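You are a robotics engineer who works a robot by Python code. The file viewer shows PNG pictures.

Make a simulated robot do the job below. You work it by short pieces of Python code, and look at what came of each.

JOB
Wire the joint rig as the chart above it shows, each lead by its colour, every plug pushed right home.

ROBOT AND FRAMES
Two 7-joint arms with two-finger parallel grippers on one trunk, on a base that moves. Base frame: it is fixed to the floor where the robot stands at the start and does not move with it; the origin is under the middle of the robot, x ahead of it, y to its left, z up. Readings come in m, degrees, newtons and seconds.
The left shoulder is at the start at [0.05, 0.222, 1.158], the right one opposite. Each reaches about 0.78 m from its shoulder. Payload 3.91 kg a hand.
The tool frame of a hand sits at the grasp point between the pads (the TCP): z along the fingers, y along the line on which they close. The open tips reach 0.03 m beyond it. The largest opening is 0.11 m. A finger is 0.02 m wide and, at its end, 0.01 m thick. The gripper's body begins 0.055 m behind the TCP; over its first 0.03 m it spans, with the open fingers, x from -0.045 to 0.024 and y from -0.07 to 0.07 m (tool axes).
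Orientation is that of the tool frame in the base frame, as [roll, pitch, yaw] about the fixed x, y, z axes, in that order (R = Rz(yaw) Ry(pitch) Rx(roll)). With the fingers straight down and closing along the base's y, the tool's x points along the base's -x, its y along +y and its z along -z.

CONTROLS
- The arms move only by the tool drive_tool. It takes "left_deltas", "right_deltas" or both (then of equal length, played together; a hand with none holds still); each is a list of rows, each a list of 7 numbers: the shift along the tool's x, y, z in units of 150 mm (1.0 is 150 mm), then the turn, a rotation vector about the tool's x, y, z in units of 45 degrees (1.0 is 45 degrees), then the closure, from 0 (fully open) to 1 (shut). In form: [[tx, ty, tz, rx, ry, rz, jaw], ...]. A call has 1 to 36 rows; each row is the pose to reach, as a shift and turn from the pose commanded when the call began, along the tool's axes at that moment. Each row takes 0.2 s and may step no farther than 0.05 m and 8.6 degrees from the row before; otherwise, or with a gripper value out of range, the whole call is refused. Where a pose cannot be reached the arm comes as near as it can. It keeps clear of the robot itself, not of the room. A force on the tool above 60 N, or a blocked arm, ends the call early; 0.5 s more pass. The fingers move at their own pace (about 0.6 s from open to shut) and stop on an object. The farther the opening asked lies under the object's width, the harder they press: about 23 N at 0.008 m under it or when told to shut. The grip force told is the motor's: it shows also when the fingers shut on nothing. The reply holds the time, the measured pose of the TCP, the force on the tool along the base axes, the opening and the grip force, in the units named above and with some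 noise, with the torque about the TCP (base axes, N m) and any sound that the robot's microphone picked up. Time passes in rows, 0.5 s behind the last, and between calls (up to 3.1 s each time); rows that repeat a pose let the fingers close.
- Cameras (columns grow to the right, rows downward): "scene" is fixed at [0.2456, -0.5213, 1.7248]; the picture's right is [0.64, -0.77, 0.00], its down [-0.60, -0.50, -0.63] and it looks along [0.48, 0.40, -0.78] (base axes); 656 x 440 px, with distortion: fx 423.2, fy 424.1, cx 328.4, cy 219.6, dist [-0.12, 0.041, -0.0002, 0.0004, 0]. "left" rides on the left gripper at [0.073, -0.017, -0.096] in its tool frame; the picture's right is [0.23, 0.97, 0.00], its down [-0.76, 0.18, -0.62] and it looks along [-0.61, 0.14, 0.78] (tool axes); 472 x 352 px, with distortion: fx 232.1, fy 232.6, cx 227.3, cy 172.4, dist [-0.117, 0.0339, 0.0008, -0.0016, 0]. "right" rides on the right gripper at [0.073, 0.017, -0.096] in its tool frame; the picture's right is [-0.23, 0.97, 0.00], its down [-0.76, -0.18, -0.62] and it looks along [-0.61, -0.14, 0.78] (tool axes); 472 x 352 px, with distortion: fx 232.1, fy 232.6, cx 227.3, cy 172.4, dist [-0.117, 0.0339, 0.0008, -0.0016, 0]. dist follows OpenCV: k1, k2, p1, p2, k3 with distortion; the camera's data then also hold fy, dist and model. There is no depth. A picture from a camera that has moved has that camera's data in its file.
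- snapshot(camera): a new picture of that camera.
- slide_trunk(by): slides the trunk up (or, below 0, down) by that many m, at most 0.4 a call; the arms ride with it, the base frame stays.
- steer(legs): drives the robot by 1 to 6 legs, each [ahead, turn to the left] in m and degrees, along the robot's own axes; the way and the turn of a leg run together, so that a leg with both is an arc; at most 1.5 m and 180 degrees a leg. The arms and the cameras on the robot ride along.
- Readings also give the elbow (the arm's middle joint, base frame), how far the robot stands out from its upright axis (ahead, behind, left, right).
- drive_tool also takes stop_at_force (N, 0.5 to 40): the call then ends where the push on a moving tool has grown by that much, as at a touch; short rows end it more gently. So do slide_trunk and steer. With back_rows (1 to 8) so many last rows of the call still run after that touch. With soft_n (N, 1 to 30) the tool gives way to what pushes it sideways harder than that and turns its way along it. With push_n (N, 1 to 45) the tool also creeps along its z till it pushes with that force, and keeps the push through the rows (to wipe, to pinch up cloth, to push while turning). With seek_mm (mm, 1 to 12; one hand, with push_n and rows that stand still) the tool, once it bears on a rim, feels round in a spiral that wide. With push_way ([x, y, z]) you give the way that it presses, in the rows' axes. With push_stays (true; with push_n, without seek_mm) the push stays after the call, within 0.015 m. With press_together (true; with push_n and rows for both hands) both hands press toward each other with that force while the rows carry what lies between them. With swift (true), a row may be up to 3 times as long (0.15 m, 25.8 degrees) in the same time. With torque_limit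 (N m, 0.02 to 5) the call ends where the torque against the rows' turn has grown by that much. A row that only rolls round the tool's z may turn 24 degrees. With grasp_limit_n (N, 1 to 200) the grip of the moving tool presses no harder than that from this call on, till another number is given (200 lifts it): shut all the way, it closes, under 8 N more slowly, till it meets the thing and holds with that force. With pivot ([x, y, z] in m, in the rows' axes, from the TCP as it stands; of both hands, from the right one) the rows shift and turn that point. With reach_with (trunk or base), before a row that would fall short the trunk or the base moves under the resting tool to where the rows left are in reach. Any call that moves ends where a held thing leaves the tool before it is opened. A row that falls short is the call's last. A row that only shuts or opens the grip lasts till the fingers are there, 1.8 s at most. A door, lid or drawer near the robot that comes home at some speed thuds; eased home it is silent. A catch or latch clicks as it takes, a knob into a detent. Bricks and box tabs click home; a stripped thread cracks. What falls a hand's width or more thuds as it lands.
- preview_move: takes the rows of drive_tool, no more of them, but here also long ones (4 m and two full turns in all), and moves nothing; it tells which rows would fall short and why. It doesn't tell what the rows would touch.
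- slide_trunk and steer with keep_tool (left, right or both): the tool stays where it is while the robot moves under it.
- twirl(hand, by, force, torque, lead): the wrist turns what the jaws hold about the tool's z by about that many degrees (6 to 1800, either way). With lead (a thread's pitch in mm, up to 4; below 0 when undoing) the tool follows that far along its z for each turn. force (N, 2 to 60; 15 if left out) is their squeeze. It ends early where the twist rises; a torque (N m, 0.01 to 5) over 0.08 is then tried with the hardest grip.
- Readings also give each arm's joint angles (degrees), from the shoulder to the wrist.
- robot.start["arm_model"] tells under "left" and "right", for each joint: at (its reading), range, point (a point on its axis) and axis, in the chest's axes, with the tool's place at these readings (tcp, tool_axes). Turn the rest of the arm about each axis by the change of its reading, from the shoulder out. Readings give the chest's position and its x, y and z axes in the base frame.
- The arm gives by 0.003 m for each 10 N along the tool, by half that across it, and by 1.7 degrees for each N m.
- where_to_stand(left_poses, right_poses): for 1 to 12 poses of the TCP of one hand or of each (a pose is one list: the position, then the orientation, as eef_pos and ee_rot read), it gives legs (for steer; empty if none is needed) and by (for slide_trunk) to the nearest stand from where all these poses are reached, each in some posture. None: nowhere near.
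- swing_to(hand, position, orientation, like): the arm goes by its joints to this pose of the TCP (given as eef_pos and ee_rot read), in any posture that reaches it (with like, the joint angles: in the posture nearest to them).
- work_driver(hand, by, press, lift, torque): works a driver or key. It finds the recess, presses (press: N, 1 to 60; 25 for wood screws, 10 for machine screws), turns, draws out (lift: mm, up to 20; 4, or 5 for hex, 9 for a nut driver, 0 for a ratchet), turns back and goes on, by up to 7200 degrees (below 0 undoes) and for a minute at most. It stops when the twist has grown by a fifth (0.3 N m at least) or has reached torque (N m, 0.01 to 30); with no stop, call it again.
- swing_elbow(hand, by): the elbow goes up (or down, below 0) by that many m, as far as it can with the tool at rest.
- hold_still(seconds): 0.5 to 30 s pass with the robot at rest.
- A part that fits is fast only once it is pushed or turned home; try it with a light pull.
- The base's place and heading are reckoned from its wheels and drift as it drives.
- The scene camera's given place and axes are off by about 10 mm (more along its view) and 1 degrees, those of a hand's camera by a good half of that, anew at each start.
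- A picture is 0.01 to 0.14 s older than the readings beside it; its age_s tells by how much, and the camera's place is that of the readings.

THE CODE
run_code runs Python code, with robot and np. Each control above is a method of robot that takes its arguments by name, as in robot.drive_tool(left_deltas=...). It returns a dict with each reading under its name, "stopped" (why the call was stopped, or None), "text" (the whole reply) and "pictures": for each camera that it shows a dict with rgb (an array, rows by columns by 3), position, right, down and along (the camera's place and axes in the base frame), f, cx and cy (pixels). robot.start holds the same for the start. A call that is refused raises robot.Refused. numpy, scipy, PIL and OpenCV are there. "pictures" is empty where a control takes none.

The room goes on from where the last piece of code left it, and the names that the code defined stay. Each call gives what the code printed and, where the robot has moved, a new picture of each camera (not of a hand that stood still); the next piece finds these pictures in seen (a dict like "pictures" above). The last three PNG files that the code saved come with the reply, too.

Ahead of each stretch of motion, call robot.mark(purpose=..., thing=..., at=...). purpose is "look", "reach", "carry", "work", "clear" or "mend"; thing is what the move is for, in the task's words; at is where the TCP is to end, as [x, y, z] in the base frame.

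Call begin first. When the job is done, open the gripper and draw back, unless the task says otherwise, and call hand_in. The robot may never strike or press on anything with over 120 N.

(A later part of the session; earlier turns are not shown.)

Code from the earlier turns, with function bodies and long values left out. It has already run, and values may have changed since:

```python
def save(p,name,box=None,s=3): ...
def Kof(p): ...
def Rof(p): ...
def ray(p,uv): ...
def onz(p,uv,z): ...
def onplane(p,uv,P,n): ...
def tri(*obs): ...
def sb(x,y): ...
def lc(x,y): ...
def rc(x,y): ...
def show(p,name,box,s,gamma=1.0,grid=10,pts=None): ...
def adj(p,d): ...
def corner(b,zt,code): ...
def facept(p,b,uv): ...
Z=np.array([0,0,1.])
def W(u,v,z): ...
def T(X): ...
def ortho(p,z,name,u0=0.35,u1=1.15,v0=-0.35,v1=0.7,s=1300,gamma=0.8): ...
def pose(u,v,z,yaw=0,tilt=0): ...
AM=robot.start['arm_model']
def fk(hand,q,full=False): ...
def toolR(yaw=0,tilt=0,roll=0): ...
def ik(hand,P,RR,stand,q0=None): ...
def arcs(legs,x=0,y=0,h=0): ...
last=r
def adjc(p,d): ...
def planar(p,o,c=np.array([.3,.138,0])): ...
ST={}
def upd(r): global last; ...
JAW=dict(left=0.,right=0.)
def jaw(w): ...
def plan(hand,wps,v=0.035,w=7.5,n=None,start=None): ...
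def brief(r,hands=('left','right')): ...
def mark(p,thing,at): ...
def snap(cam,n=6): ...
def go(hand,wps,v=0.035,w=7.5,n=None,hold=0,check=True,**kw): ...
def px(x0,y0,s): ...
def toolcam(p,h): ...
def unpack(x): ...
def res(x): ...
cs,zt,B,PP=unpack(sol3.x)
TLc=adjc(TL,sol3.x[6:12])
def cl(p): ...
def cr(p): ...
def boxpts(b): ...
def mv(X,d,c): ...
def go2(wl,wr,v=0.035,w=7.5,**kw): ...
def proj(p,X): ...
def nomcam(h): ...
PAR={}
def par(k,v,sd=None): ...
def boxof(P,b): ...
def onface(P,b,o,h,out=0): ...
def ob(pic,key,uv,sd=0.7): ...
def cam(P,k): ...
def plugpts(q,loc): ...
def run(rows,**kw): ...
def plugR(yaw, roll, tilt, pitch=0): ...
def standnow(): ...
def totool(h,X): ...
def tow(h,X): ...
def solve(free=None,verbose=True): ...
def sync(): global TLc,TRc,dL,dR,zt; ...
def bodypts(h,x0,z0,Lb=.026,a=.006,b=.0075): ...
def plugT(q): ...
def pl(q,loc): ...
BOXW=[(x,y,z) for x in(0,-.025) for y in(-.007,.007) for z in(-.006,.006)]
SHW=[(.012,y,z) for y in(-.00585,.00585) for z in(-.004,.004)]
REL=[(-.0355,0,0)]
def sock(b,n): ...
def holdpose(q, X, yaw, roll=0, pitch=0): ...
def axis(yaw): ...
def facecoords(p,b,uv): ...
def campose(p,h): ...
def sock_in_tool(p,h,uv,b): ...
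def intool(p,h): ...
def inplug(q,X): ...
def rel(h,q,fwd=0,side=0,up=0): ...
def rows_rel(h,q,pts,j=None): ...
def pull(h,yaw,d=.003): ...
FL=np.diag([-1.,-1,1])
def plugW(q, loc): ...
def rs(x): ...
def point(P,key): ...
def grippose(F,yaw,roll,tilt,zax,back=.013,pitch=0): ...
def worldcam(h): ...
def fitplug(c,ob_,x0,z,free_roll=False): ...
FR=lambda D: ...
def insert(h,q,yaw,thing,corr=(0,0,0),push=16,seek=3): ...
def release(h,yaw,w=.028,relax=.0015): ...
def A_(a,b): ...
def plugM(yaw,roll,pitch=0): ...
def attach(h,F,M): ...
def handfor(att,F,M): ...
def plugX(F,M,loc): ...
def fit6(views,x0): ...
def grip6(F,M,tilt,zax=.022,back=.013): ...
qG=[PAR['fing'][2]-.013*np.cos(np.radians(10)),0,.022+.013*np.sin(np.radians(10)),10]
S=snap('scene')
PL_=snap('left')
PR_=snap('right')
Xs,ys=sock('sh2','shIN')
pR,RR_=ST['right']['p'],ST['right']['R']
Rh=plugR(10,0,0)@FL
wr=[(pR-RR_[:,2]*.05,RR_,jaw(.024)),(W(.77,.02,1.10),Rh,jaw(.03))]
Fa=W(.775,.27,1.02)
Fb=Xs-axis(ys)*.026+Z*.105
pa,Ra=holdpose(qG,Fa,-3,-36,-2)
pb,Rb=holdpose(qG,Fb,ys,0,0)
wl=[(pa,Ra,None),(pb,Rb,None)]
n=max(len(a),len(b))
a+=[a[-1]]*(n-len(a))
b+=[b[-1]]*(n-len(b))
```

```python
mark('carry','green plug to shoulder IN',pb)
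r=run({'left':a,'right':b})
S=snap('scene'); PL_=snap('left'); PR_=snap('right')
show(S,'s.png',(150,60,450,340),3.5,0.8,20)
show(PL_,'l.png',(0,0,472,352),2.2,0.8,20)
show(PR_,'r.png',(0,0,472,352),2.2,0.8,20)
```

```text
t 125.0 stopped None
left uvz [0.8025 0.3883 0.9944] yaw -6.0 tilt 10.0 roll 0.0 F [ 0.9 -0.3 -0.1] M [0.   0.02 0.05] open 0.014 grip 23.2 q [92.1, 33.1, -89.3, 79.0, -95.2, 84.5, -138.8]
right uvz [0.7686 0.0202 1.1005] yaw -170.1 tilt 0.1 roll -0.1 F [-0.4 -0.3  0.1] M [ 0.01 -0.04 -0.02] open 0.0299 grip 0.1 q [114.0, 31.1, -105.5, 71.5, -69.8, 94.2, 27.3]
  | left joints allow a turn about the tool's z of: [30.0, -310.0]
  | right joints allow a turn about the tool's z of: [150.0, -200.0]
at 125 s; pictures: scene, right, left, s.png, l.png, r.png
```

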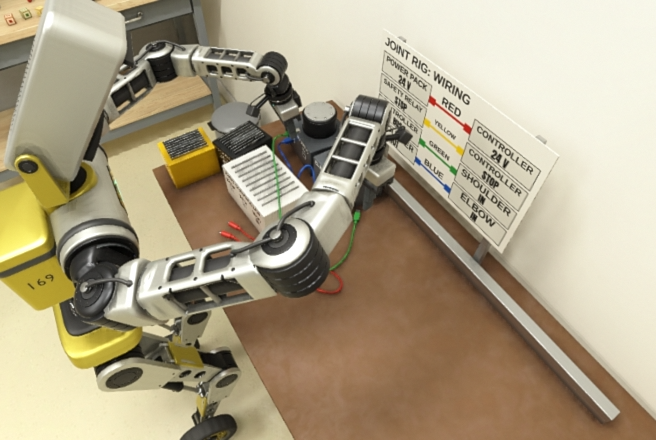

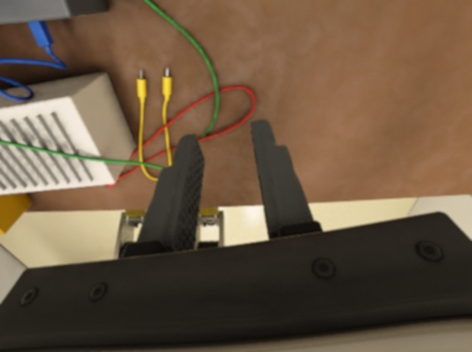

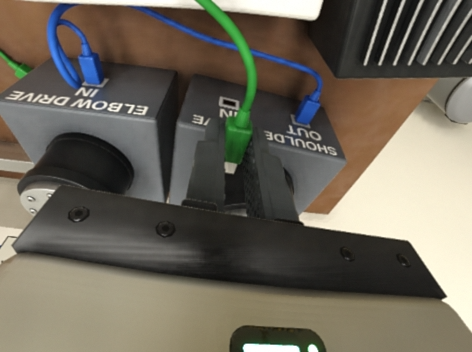

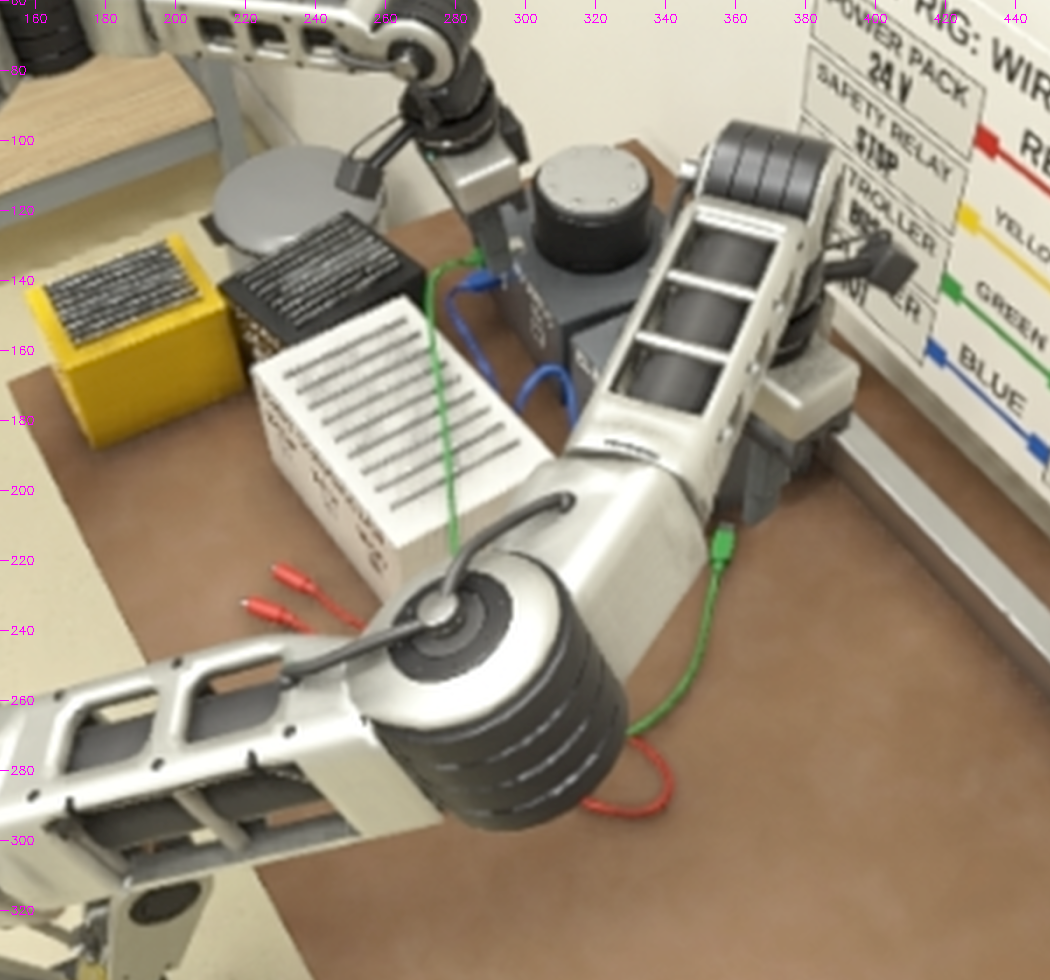

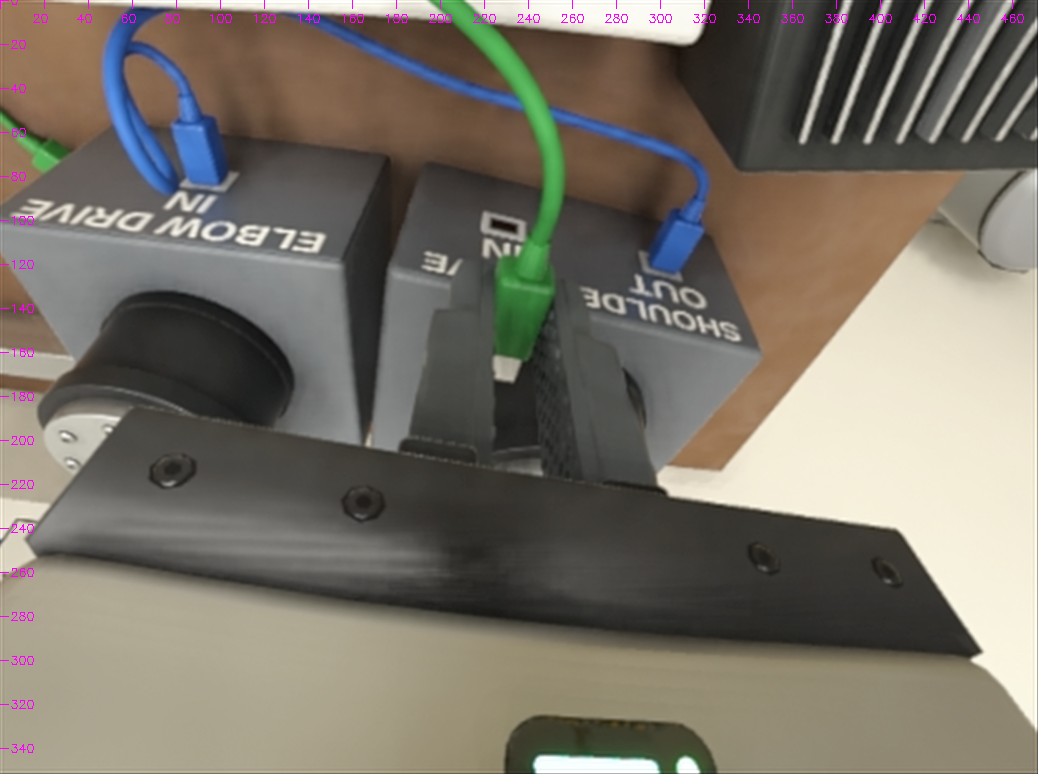

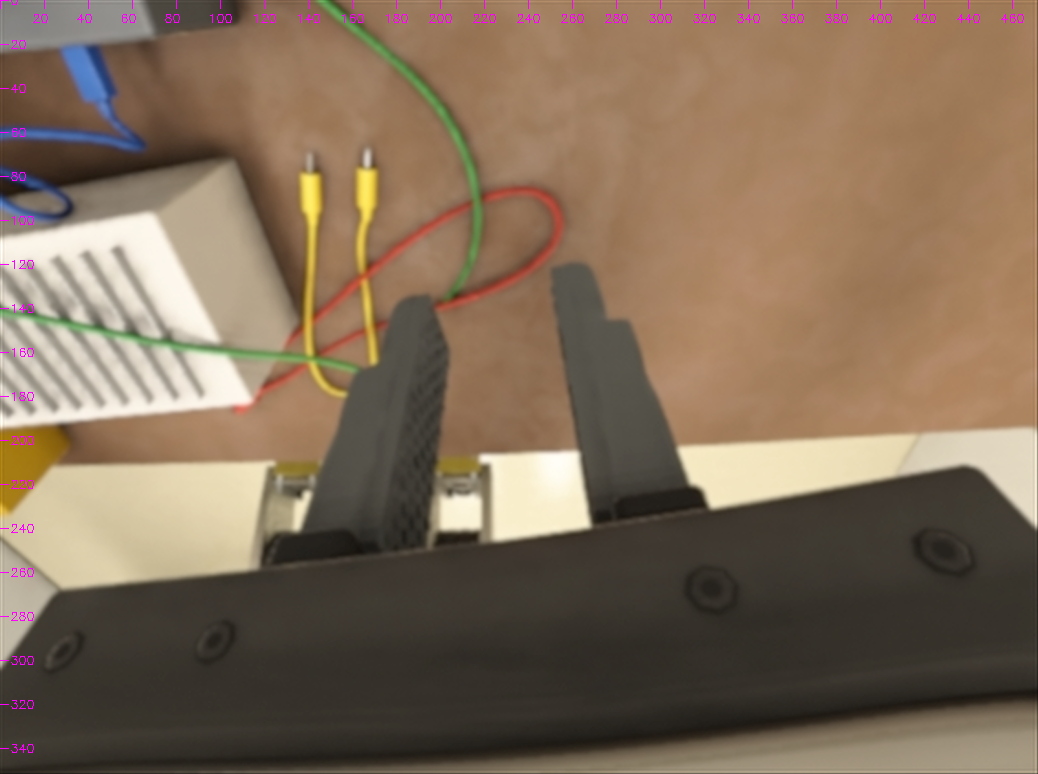

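```python
qG2=[-0.0102,0,0.0243,11]
pts=np.vstack([proj(TLc,pl(qG,BOXW+SHW+REL))])
show(PL_,'l.png',(200,85,280,185),10,0.8,10,pts=pts)
wc=worldcam('left')
fr=np.array([Xs+plugM(ys,0,0)@np.array([0,y,z]) for y in(-.0107,.0107) for z in(-.0094,.0094)])
show(PL_,'l2.png',(200,85,280,185),10,0.8,10,pts=np.vstack([proj(wc,fr),proj(TLc,pl(qG2,BOXW+SHW+REL))]))
show(PL_,'l3.png',(200,85,280,185),10,0.7,10)
```

```text
at 125 s; pictures: l.png, l2.png, l3.png
```

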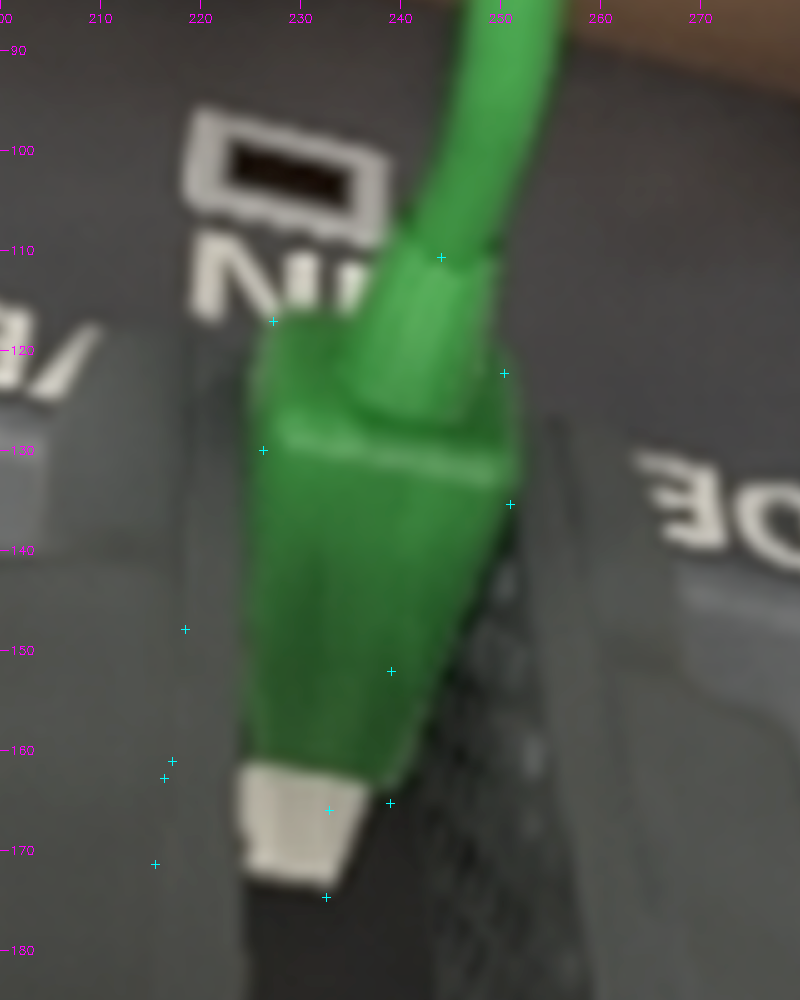

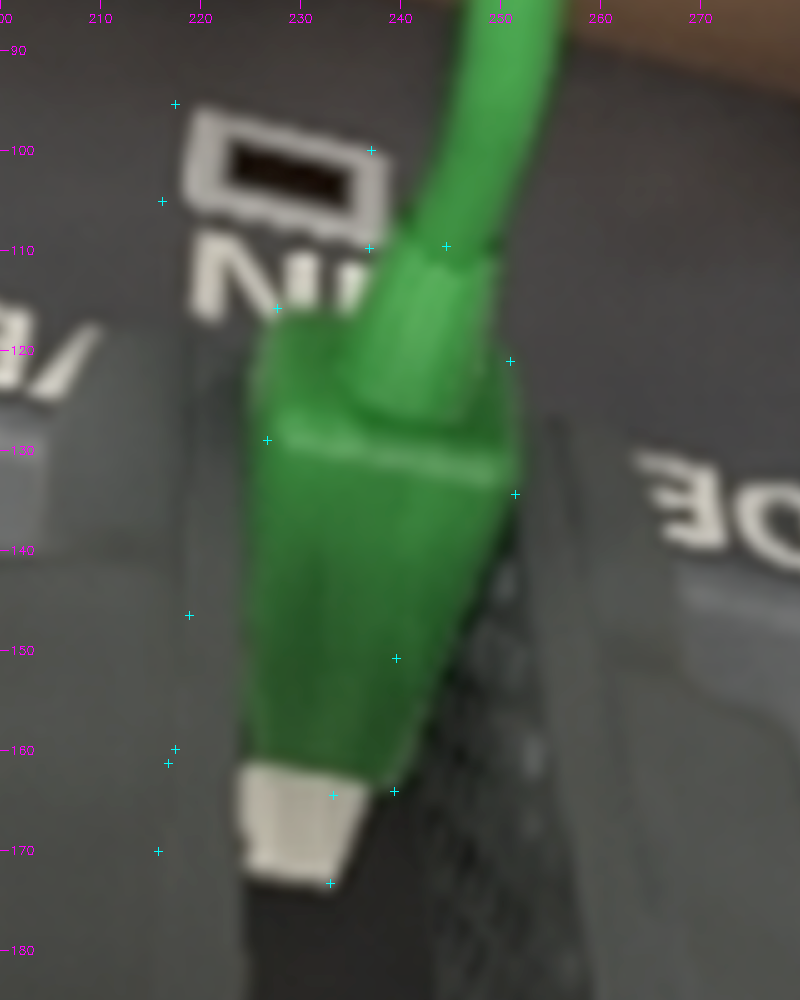

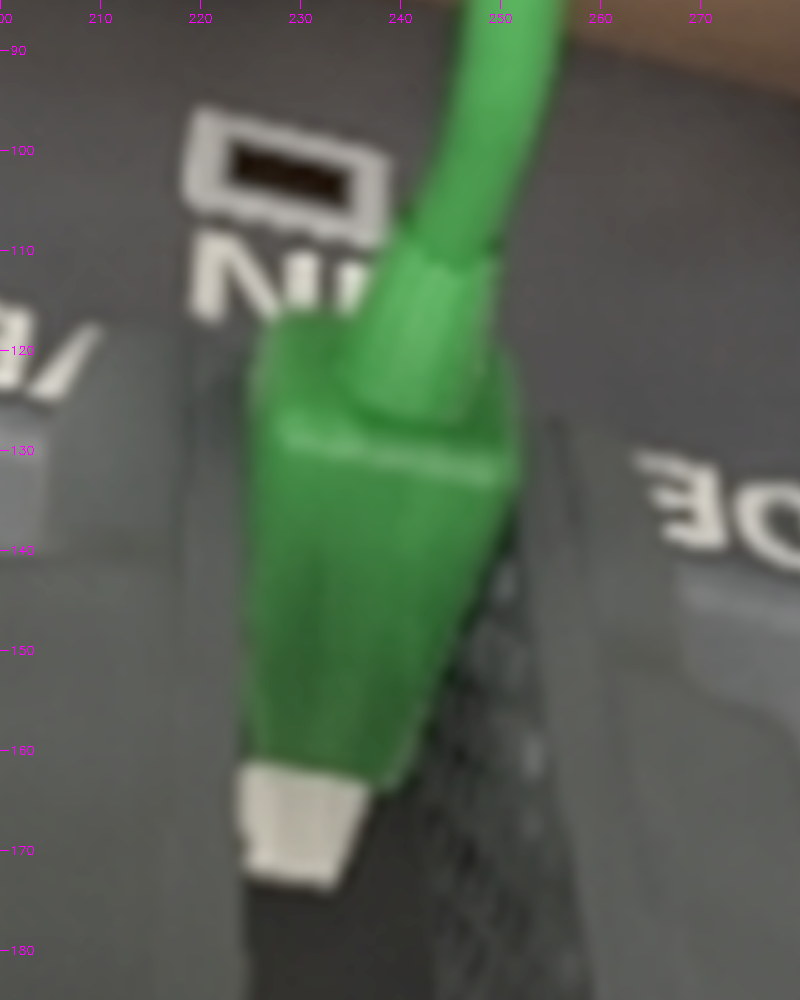

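```python
qG=qG2
Xs2=Xs+axis(ys+90)*.0012
p1,R1=holdpose(qG,Xs2-axis(ys)*.0215+Z*.02,ys); p2,R2=holdpose(qG,Xs2-axis(ys)*.0205,ys)
mark('carry','green plug to shoulder IN',p2)
r=go('left',[(p1,R1,None),(p2,R2,None)],v=.018)
PL_=snap('left'); S=snap('scene')
show(S,'s.png',(220,100,380,240),6,0.8,20)
show(PL_,'l.png',(0,0,472,352),2.2,0.8,20)
show(PL_,'l2.png',(195,95,275,195),10,0.7,10,pts=np.vstack([proj(TLc,pl(qG,BOXW+SHW+REL+FR(.0205)))]))
```

```text
t 127.0 stopped None
left uvz [0.8078 0.3896 0.8892] yaw -6.5 tilt 11.2 roll 0.1 F [-0.8 -0.4  0.6] M [-0.03  0.04  0.  ] open 0.014 grip 23.1 q [83.1, 31.7, -94.9, 75.8, -101.0, 71.9, -138.9]
  | left joints allow a turn about the tool's z of: [30.0, -340.0]
at 127 s; pictures: scene, left, s.png, l.png, l2.png
```

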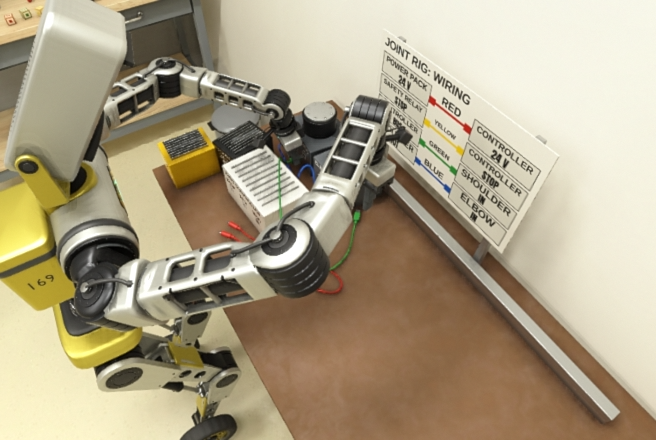

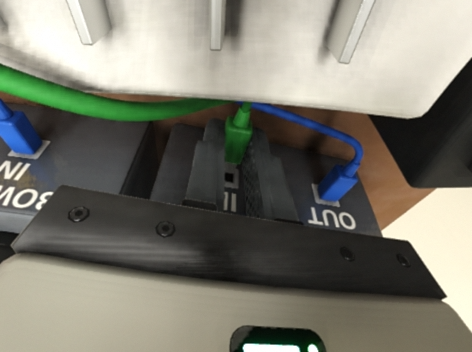

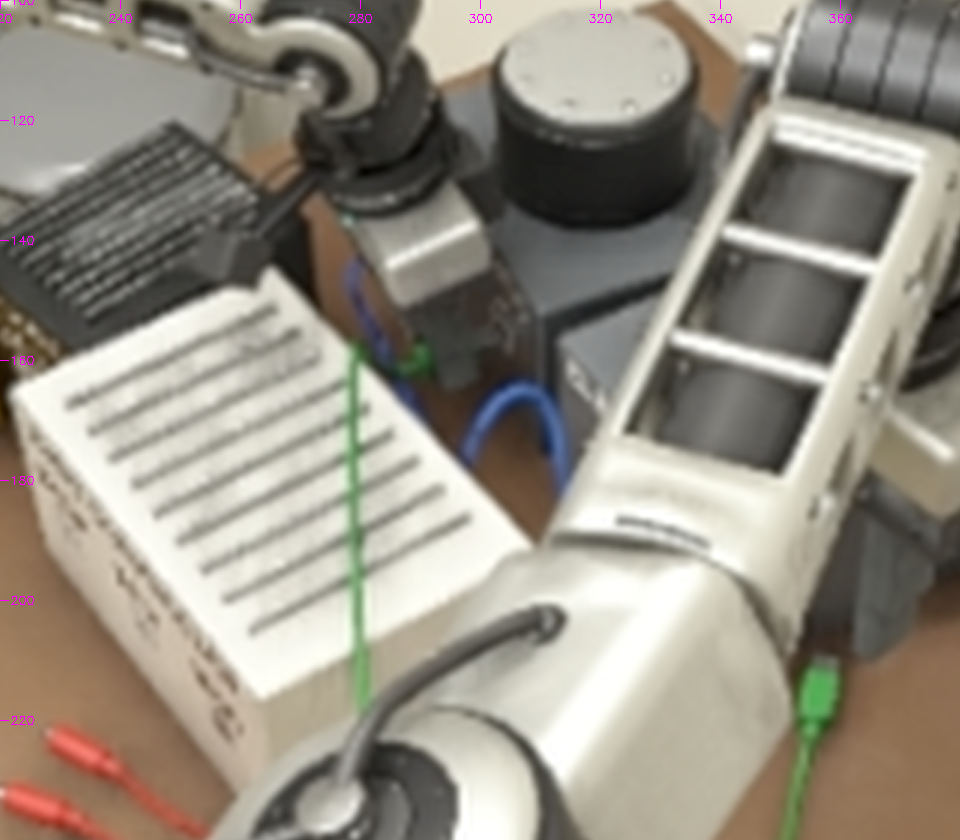

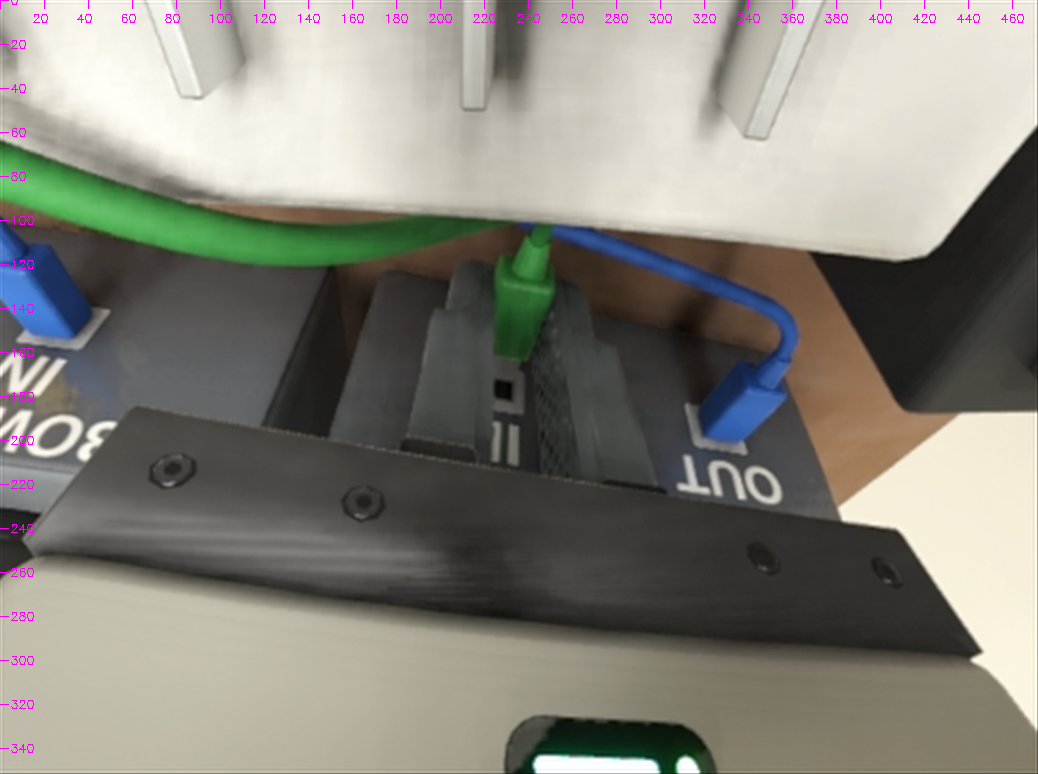

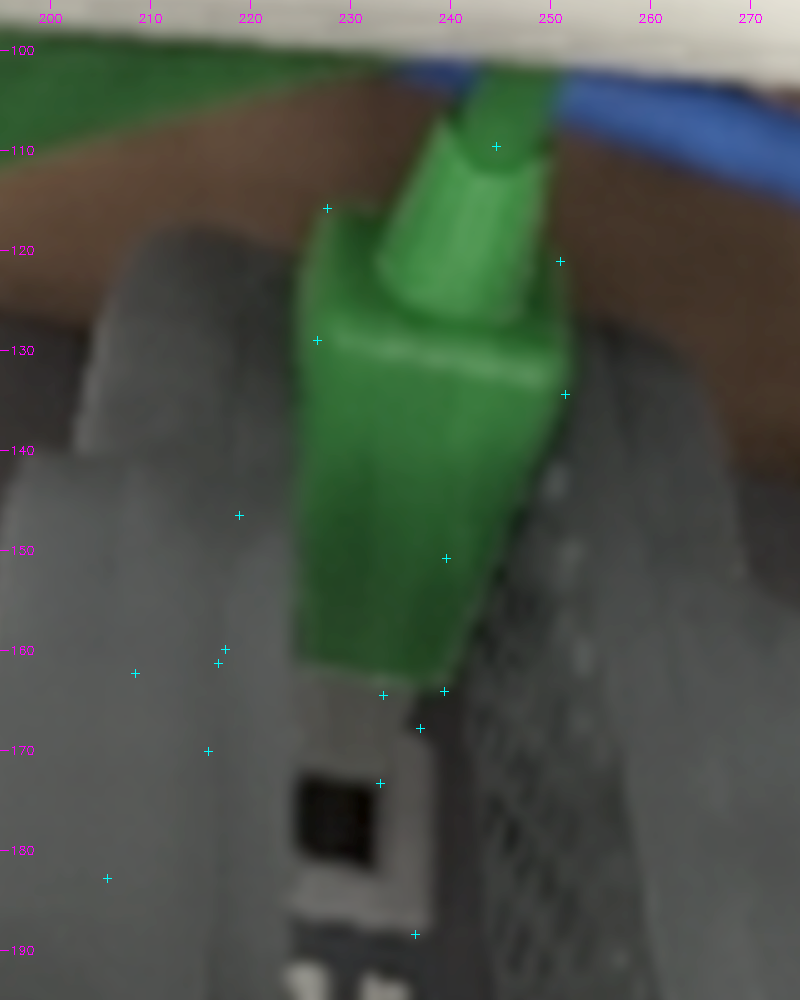

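```python
r=insert('left',qG,ys,'green plug into shoulder IN',corr=(.002,.0008,0))
PL_=snap('left')
show(PL_,'l.png',(0,0,472,352),2.2,0.8,20)
show(PL_,'l2.png',(195,95,275,195),10,0.7,10,pts=np.vstack([proj(TLc,pl(qG,BOXW+REL+FR(0)))]))
```

```text
t 127.6 stopped None
left uvz [0.8095 0.3905 0.8909] yaw -6.5 tilt 11.1 roll 0.1 F [ 0.6 -0.4  0.3] M [-0.02  0.03  0.03] open 0.014 grip 23.4 q [83.1, 31.5, -94.8, 75.2, -100.9, 72.0, -139.3]
  | left joints allow a turn about the tool's z of: [30.0, -320.0]
t 132.0 stopped stopped in row 3 (left hand): it sank and bears again, or is held from two sides; the commanded pose is now the measured one
left uvz [0.8265 0.3882 0.8942] yaw -6.5 tilt 6.9 roll 0.1 F [-5.   0.8  2. ] M [-0.03  0.04  0.03] open 0.014 grip 23.3 q [83.3, 26.1, -93.7, 64.2, -96.6, 75.8, -146.0]
  | left joints allow a turn about the tool's z of: [20.0, -320.0]
  | the left tool went since the first touch: [0.0119, -0.0054, 0.003]
  | heard: snap
  | stopped in row 3 (left hand): it sank and bears again, or is held from two sides; the commanded pose is now the measured one
travel [ 0.0185 -0.0017  0.0046]
at 132 s; pictures: scene, left, l.png, l2.png
```

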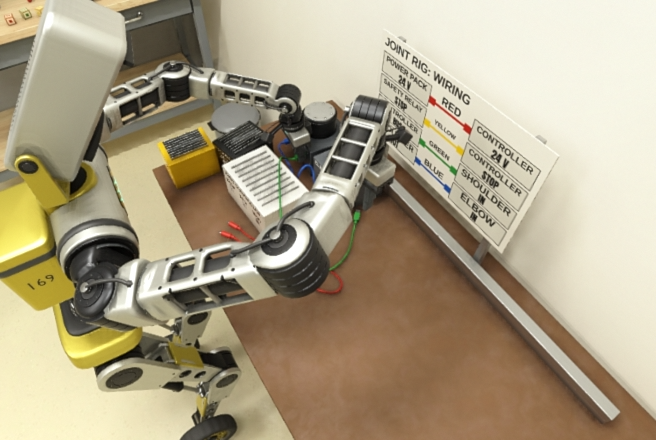

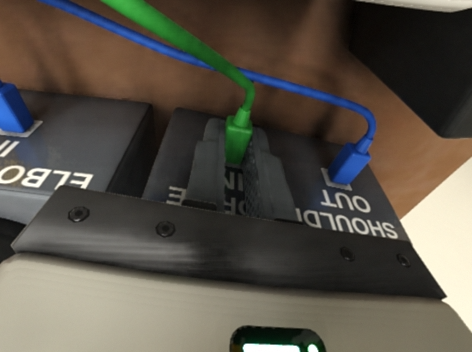

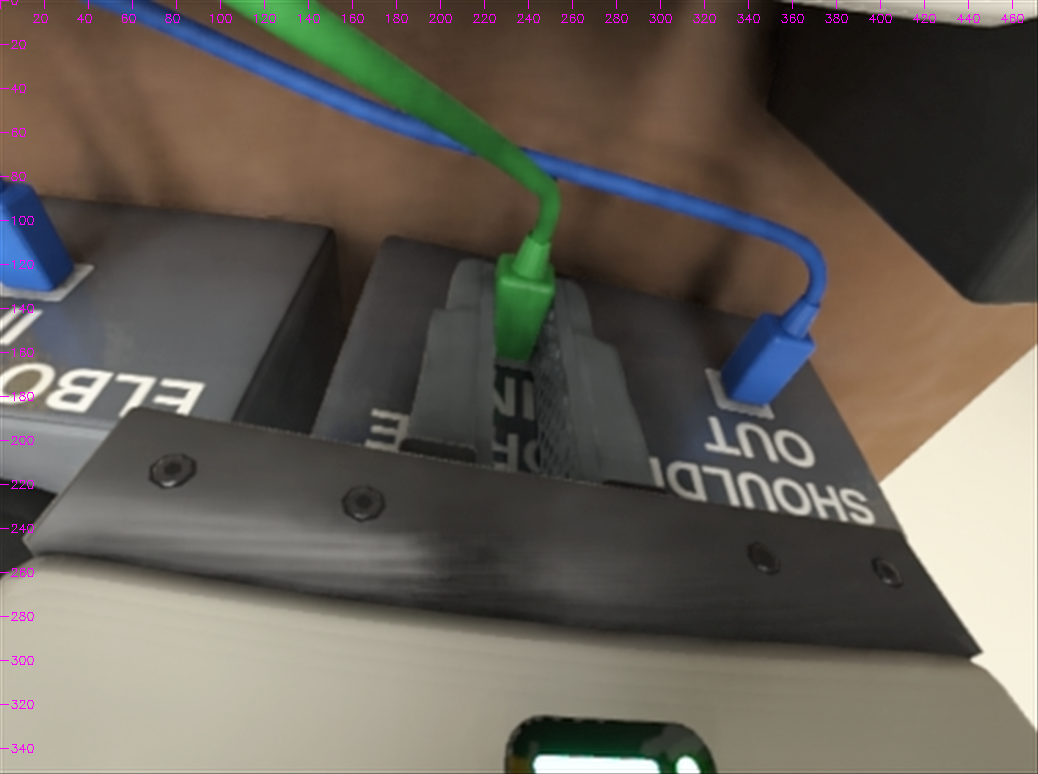

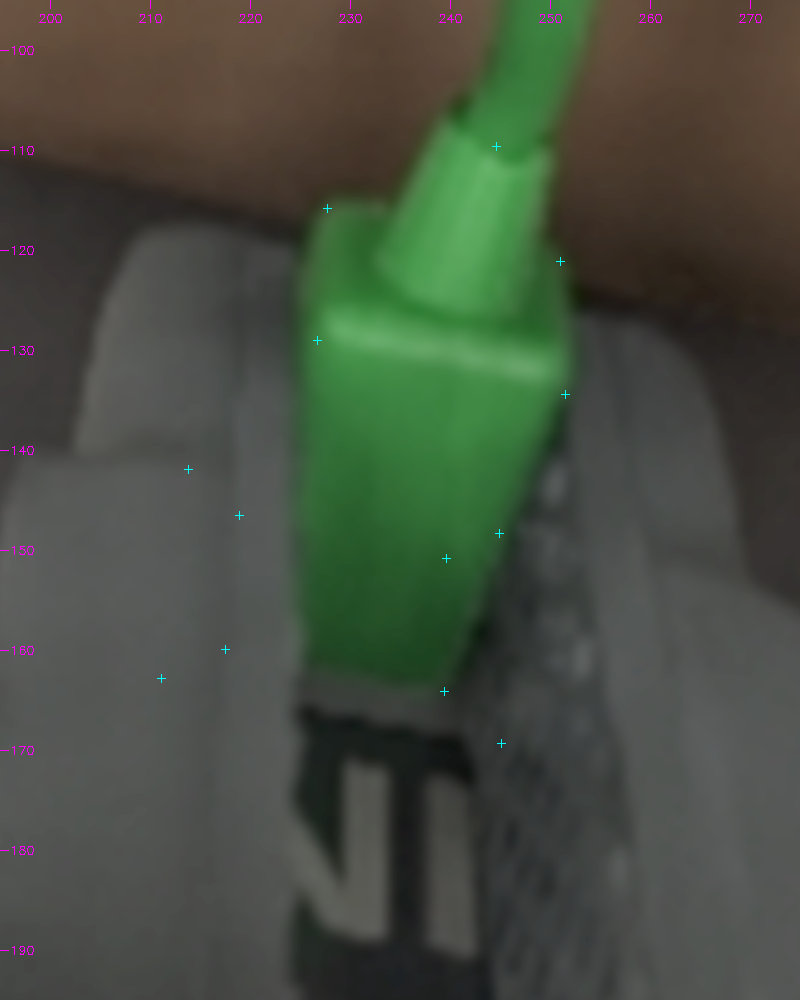

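```python
mark('work','green plug in shoulder IN: light pull',ST['left']['p']-axis(ys)*.003)
r=pull('left',ys,.0035); print(r['left_mean force'],T(r['left_mean force']))
PL_=snap('left'); S=snap('scene',10)
show(PL_,'l2.png',(195,95,275,195),8,0.7,10)
show(S,'s.png',(335,195,380,245),18,0.8,5)
show(PL_,'l.png',(0,0,472,352),2.2,0.8,20)
```

```text
t 132.9 stopped None
left uvz [0.8261 0.3882 0.894 ] yaw -6.4 tilt 7.5 roll 0.1 F [ 4.7 -0.6  1.3] M [-0.02 -0.12 -0.02] open 0.014 grip 23.4 q [83.3, 26.7, -93.8, 65.4, -97.1, 75.3, -145.2]
  | left joints allow a turn about the tool's z of: [20.0, -320.0]
[3.66, -1.92, 1.06] [ 4.0812 -0.6523  1.06  ]
at 133 s; pictures: scene, l2.png, s.png, l.png
```

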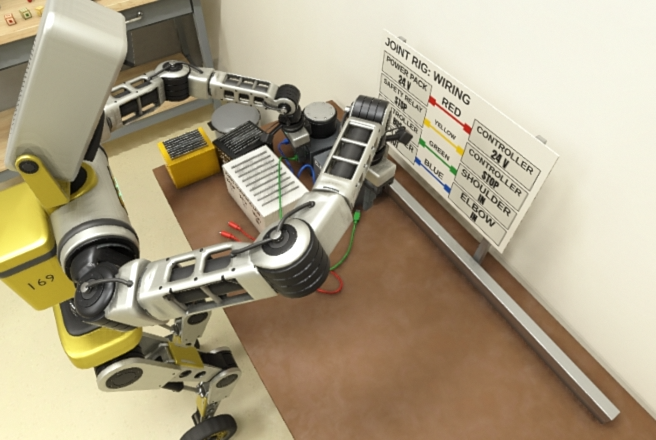

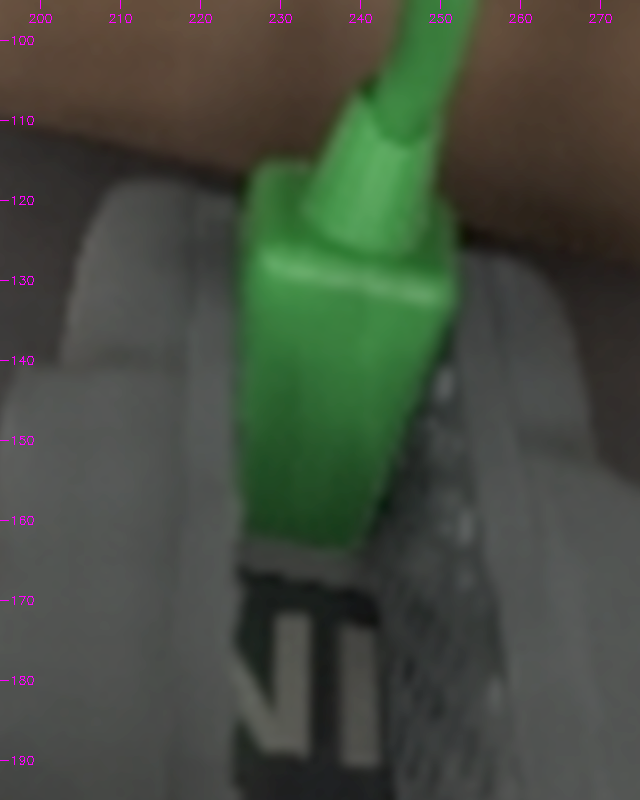

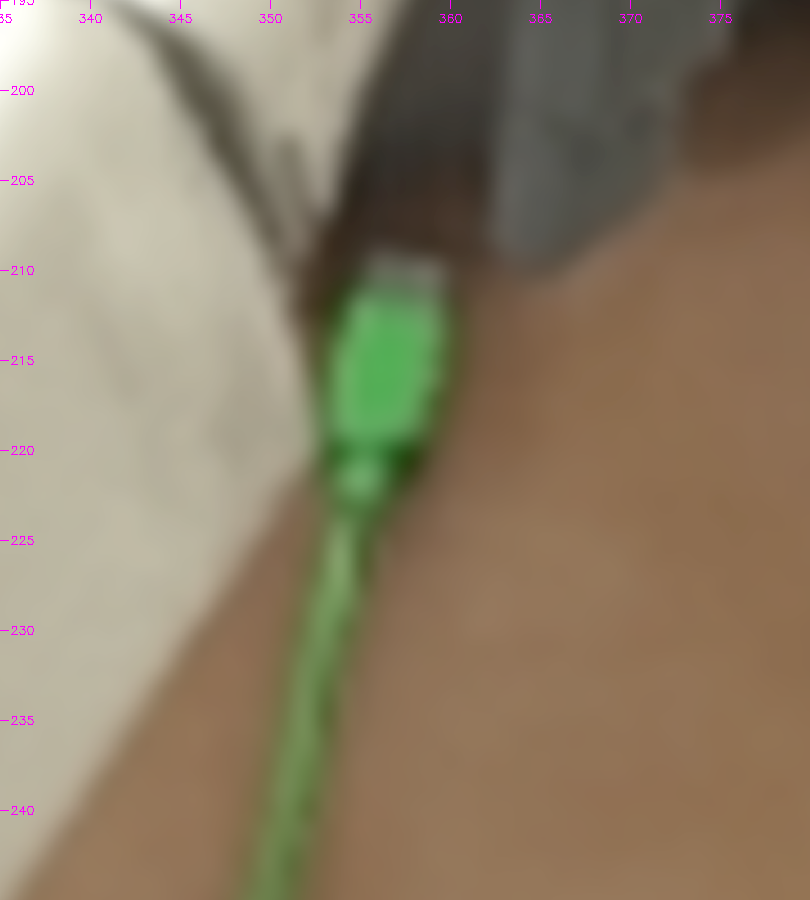

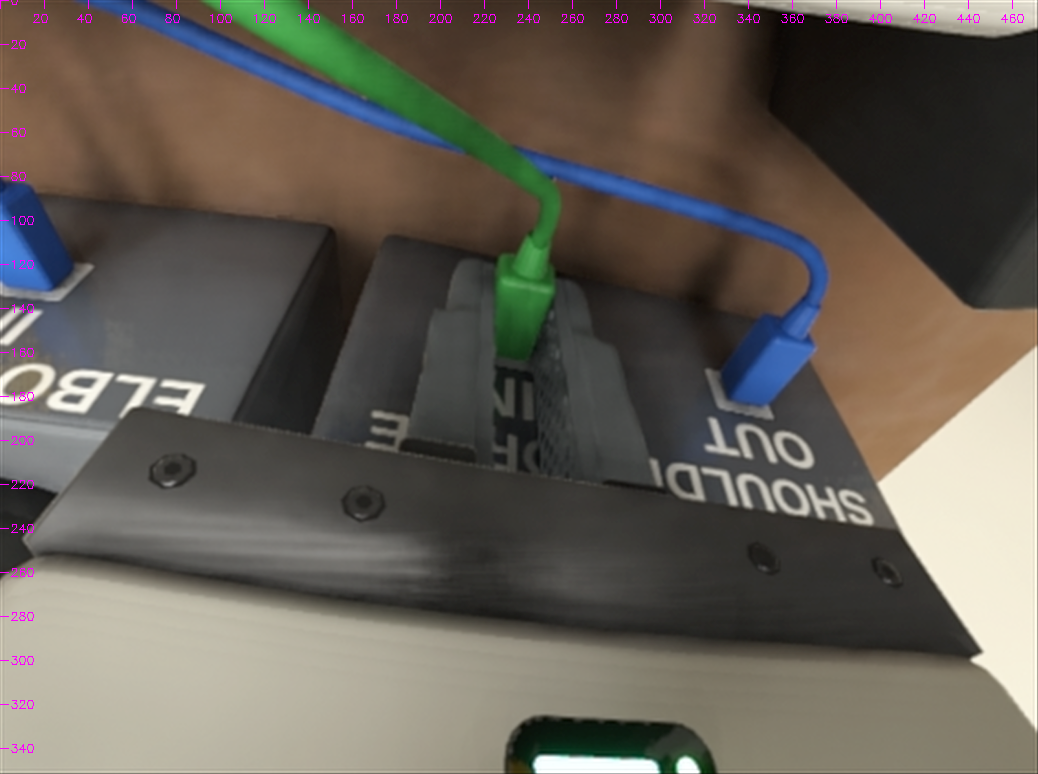

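```python
PR_=snap('right',10); c=cr(PR_)
show(PR_,'r.png',(90,50,270,200),6,0.8,10)
show(PR_,'r2.png',(125,60,185,120),16,0.8,5)
# gripper body's width from the left camera
for uv in [(12,245),(60,185),(408,241),(446,297)]:
    o,d=ray(TLc,uv); print(uv,[(o+d*(x-o[0])/d[0]).round(4) for x in(.024,)],[(o+d*(z-o[2])/d[2]).round(4) for z in(-.055,)])
print(PAR['pos_ctrl2'],T([*PAR['pos_ctrl2'][:2],0]))
print(np.array(AM['left']['range']),np.array(AM['right']['range']))
```

```text
(12, 245) [array([ 0.024 , -0.0538, -0.0739])] [array([-0.0129, -0.0798, -0.055 ])]
(60, 185) [array([ 0.024 , -0.0538, -0.0557])] [array([ 0.0232, -0.0544, -0.055 ])]
(408, 241) [array([ 0.024 ,  0.0538, -0.0559])] [array([ 0.023 ,  0.0553, -0.055 ])]
(446, 297) [array([ 0.024 ,  0.0538, -0.0743])] [array([-0.0142,  0.1137, -0.055 ])]
[ 0.6491 -0.0084 -0.2603] [0.6179 0.1991 0.    ]
[[ -66.  170.]
 [ -23.  147.]
 [-147.  147.]
 [   2.  144.]
 [-164.  164.]
 [-115.  115.]
 [-172.  172.]] [[ -66.  170.]
 [ -23.  147.]
 [-147.  147.]
 [   2.  144.]
 [-164.  164.]
 [-115.  115.]
 [-172.  172.]]
at 133 s; pictures: r.png, r2.png
```

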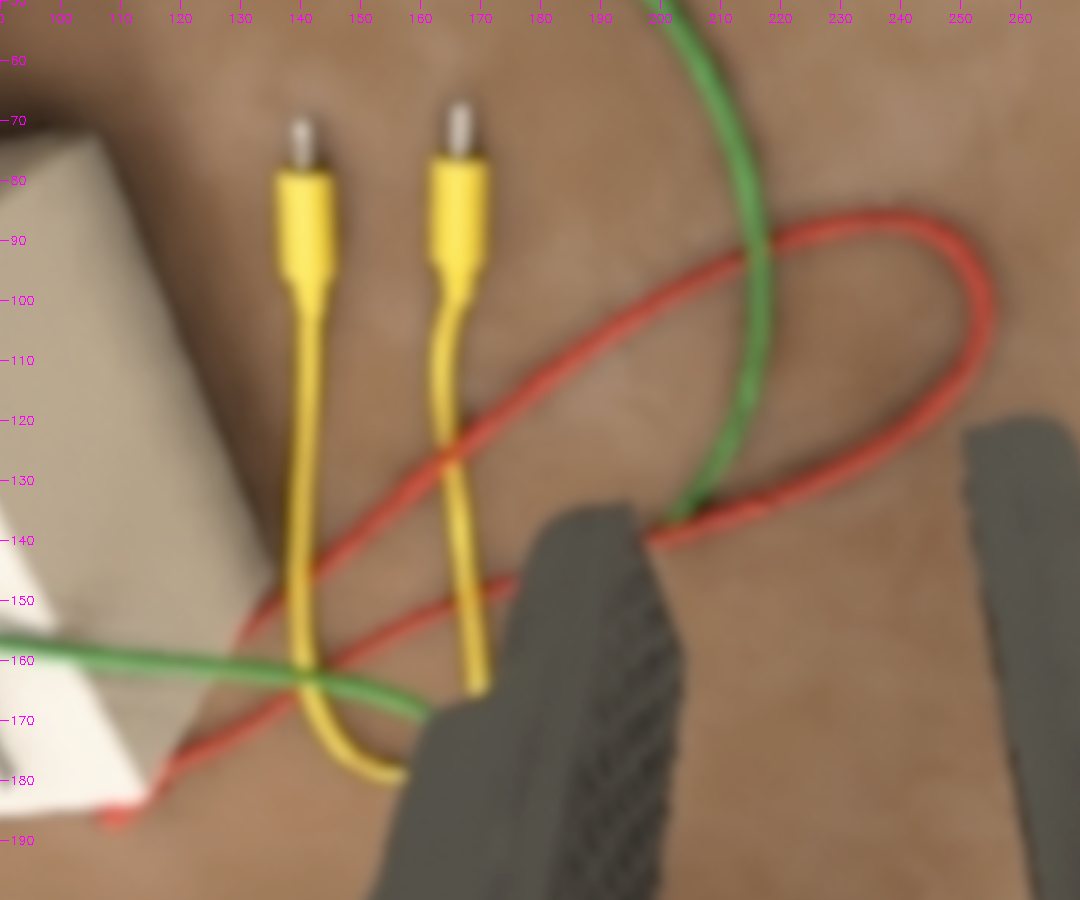

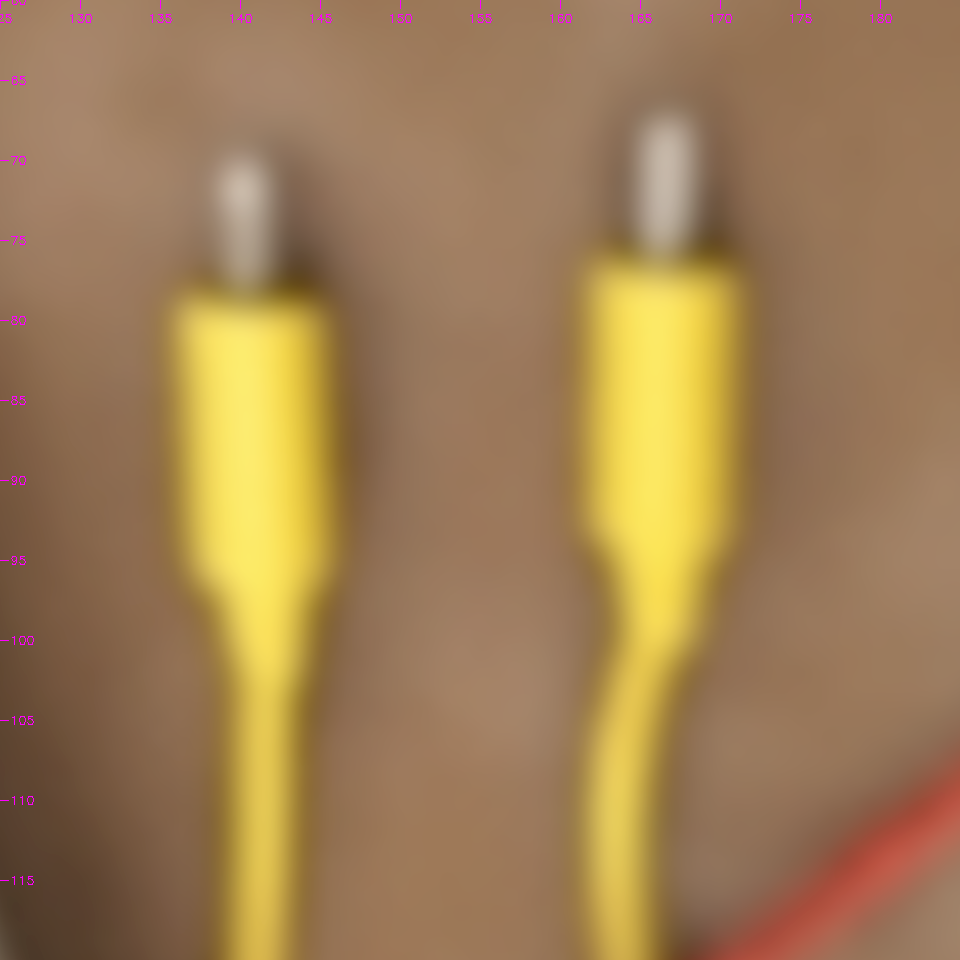

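```python
za=zt+.0065
for n,pp in dict(y1tip=(140.2,69.3),y1front=(140.5,78.3),y1rear=(141.3,96.5),y1rel=(141.7,103),y1L=(135.9,85),y1R=(145.5,85),y2tip=(166.7,66.8),y2front=(166.5,76.2),y2rear=(166.1,94.2),y2rel=(166,100.5)).items(): print(n,T(onz(c,pp,za)))
for n,pp in dict(ctrlcorner=(106,72),ctrlfront=(135,147),Bx2=(165,126),Bx1=(140,146),Ax2=(168,150),Ax1=(141,163),yloop=(155,179),gB=(216,92),gA=(203,138),redloop=(254,102)).items(): print(n,T(onz(c,pp,zt+.002)))
# green span: triangulate against the scene picture
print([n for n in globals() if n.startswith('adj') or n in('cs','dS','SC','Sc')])
```

```text
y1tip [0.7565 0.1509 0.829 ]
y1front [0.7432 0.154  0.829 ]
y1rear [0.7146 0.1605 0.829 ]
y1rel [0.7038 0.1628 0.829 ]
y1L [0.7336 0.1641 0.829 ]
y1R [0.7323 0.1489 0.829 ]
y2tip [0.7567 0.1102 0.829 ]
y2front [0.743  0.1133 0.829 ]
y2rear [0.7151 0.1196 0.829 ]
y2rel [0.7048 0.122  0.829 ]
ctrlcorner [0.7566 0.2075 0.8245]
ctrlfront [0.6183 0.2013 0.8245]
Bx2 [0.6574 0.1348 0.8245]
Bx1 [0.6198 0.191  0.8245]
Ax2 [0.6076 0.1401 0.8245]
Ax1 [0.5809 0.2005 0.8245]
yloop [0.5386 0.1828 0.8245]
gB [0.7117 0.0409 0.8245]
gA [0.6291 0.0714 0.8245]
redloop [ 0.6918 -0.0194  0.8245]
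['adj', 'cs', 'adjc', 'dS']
at 133 s; pictures: none, as the robot has not moved
```

```python
st=standnow(); print(st)
Fy1=W(.7432,.154,za)
for roll in(10,):
  for tilt in(5,10,15):
    p,Rm=grippose(Fy1,-6,roll,tilt,.0235,.014); print('yel1',tilt,T(p),T(Rm[:,2]).round(2),ik('left',p,Rm,st,ST['left']['q']),ik('left',p,Rm,(*st[:3],st[3]+.08),ST['left']['q']))
qY=[-.012,0,.026,8]
Xr,yr=sock('relay','RELAY'); print(T(Xr),yr)
for du in(0,-.05,-.1,-.15):
  for dz in(0,.08):
    for roll in(0,-15,15):
      p,Rm=holdpose(qY,Xr-axis(yr)*.02,yr,roll); print('relay',du,dz,roll,ik('left',p,Rm,(st[0]+du,st[1],st[2],st[3]+dz),[60,60,-60,135,-90,60,-100]))
```

```text
(np.float64(0.24236824384262176), np.float64(0.22696009423826785), np.float64(-0.8999999999999986), 1.1595)
yel1 5 [0.7284 0.1514 0.8522] [ 0.1   0.16 -0.98] (array([  79.,  -11., -100.,   54., -103.,   84., -118.]), 0.0, array([0.58, 0.37, 1.1 ])) (array([  70.,  -16., -104.,   40., -107.,   76., -123.]), 0.0, array([0.56, 0.34, 1.14]))
yel1 10 [0.7264 0.1517 0.852 ] [ 0.19  0.15 -0.97] (array([  80.,   -8., -101.,   61., -108.,   82., -113.]), 0.0, array([0.58, 0.38, 1.1 ])) (array([  70.,  -13., -105.,   49., -112.,   74., -116.]), 0.0, array([0.56, 0.36, 1.14]))
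yel1 15 [0.7243 0.1519 0.8517] [ 0.27  0.14 -0.95] (array([  79.,   -6., -102.,   66., -113.,   81., -108.]), 0.0, array([0.58, 0.39, 1.1 ])) (array([  70.,  -10., -106.,   55., -119.,   73., -110.]), 0.0, array([0.57, 0.37, 1.14]))
[0.4814 0.5609 0.8679] -0.24473825779886257
relay 0 0 0 (array([  62.,  109.,  -93.,  144., -112.,   60., -139.]), 29.7, array([0.23, 0.74, 1.19]))
relay 0 0 -15 (array([  49.,  118.,  -86.,  143.,  -94.,   42., -156.]), 0.0, array([0.21, 0.72, 1.24]))
relay 0 0 15 (array([  61.,   91.,  -93.,  144., -127.,   81., -120.]), 52.2, array([0.31, 0.75, 1.15]))
relay 0 0.08 0 (array([  35.,   98.,  -88.,  141., -141.,   50., -117.]), 0.0, array([0.29, 0.75, 1.26]))
relay 0 0.08 -15 (array([  35.,  104.,  -89.,  134., -114.,   29., -143.]), 0.0, array([0.27, 0.74, 1.28]))
relay 0 0.08 15 (array([  38.,   86.,  -91.,  144., -152.,   77., -106.]), 3.8, array([0.33, 0.74, 1.21]))
relay -0.05 0 0 (array([  47.,  101.,  -73.,  143., -113.,   63., -130.]), 0.0, array([0.23, 0.74, 1.19]))
relay -0.05 0 -15 (array([  50.,  108.,  -79.,  136.,  -92.,   48., -152.]), 0.0, array([0.2 , 0.74, 1.21]))
relay -0.05 0 15 (array([  65.,   87.,  -91.,  144., -125.,   86., -118.]), 15.1, array([0.28, 0.74, 1.14]))
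relay -0.05 0.08 0 (array([  39.,   92.,  -82.,  135., -130.,   55., -123.]), 0.0, array([0.26, 0.75, 1.23]))
relay -0.05 0.08 -15 (array([  39.,   98.,  -84.,  128., -106.,   37., -146.]), 0.0, array([0.24, 0.75, 1.26]))
relay -0.05 0.08 15 (array([  40.,   81.,  -84.,  138., -143.,   79., -112.]), 0.0, array([0.29, 0.74, 1.19]))
relay -0.1 0 0 (array([  50.,   92.,  -70.,  135., -110.,   70., -133.]), 0.0, array([0.21, 0.75, 1.16]))
relay -0.1 0 -15 (array([  50.,   98.,  -73.,  128.,  -90.,   54., -151.]), 0.0, array([0.18, 0.75, 1.18]))
relay -0.1 0 15 (array([  53.,   81.,  -73.,  138., -123.,   90., -121.]), 0.0, array([0.26, 0.74, 1.12]))
relay -0.1 0.08 0 (array([  43.,   85.,  -78.,  127., -123.,   60., -129.]), 0.0, array([0.23, 0.74, 1.21]))
relay -0.1 0.08 -15 (array([  42.,   91.,  -79.,  120., -100.,   43., -149.]), 0.0, array([0.21, 0.75, 1.23]))
relay -0.1 0.08 15 (array([  46.,   75.,  -82.,  130., -136.,   80., -118.]), 0.0, array([0.27, 0.73, 1.18]))
relay -0.15 0 0 (array([  54.,   83.,  -69.,  125., -108.,   75., -136.]), 0.0, array([0.2 , 0.74, 1.13]))
relay -0.15 0 -15 (array([  51.,   89.,  -69.,  119.,  -90.,   61., -151.]), 0.0, array([0.17, 0.75, 1.15]))
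relay -0.15 0 15 (array([  58.,   74.,  -75.,  128., -121.,   91., -126.]), 0.0, array([0.24, 0.73, 1.11]))
relay -0.15 0.08 0 (array([  48.,   78.,  -77.,  118., -118.,   64., -134.]), 0.0, array([0.21, 0.73, 1.19]))
relay -0.15 0.08 -15 (array([  44.,   83.,  -74.,  112.,  -97.,   50., -152.]), 0.0, array([0.19, 0.74, 1.2 ]))
relay -0.15 0.08 15 (array([  52.,   70.,  -82.,  121., -132.,   81., -123.]), 0.0, array([0.25, 0.72, 1.17]))
at 133 s; pictures: none, as the robot has not moved
```

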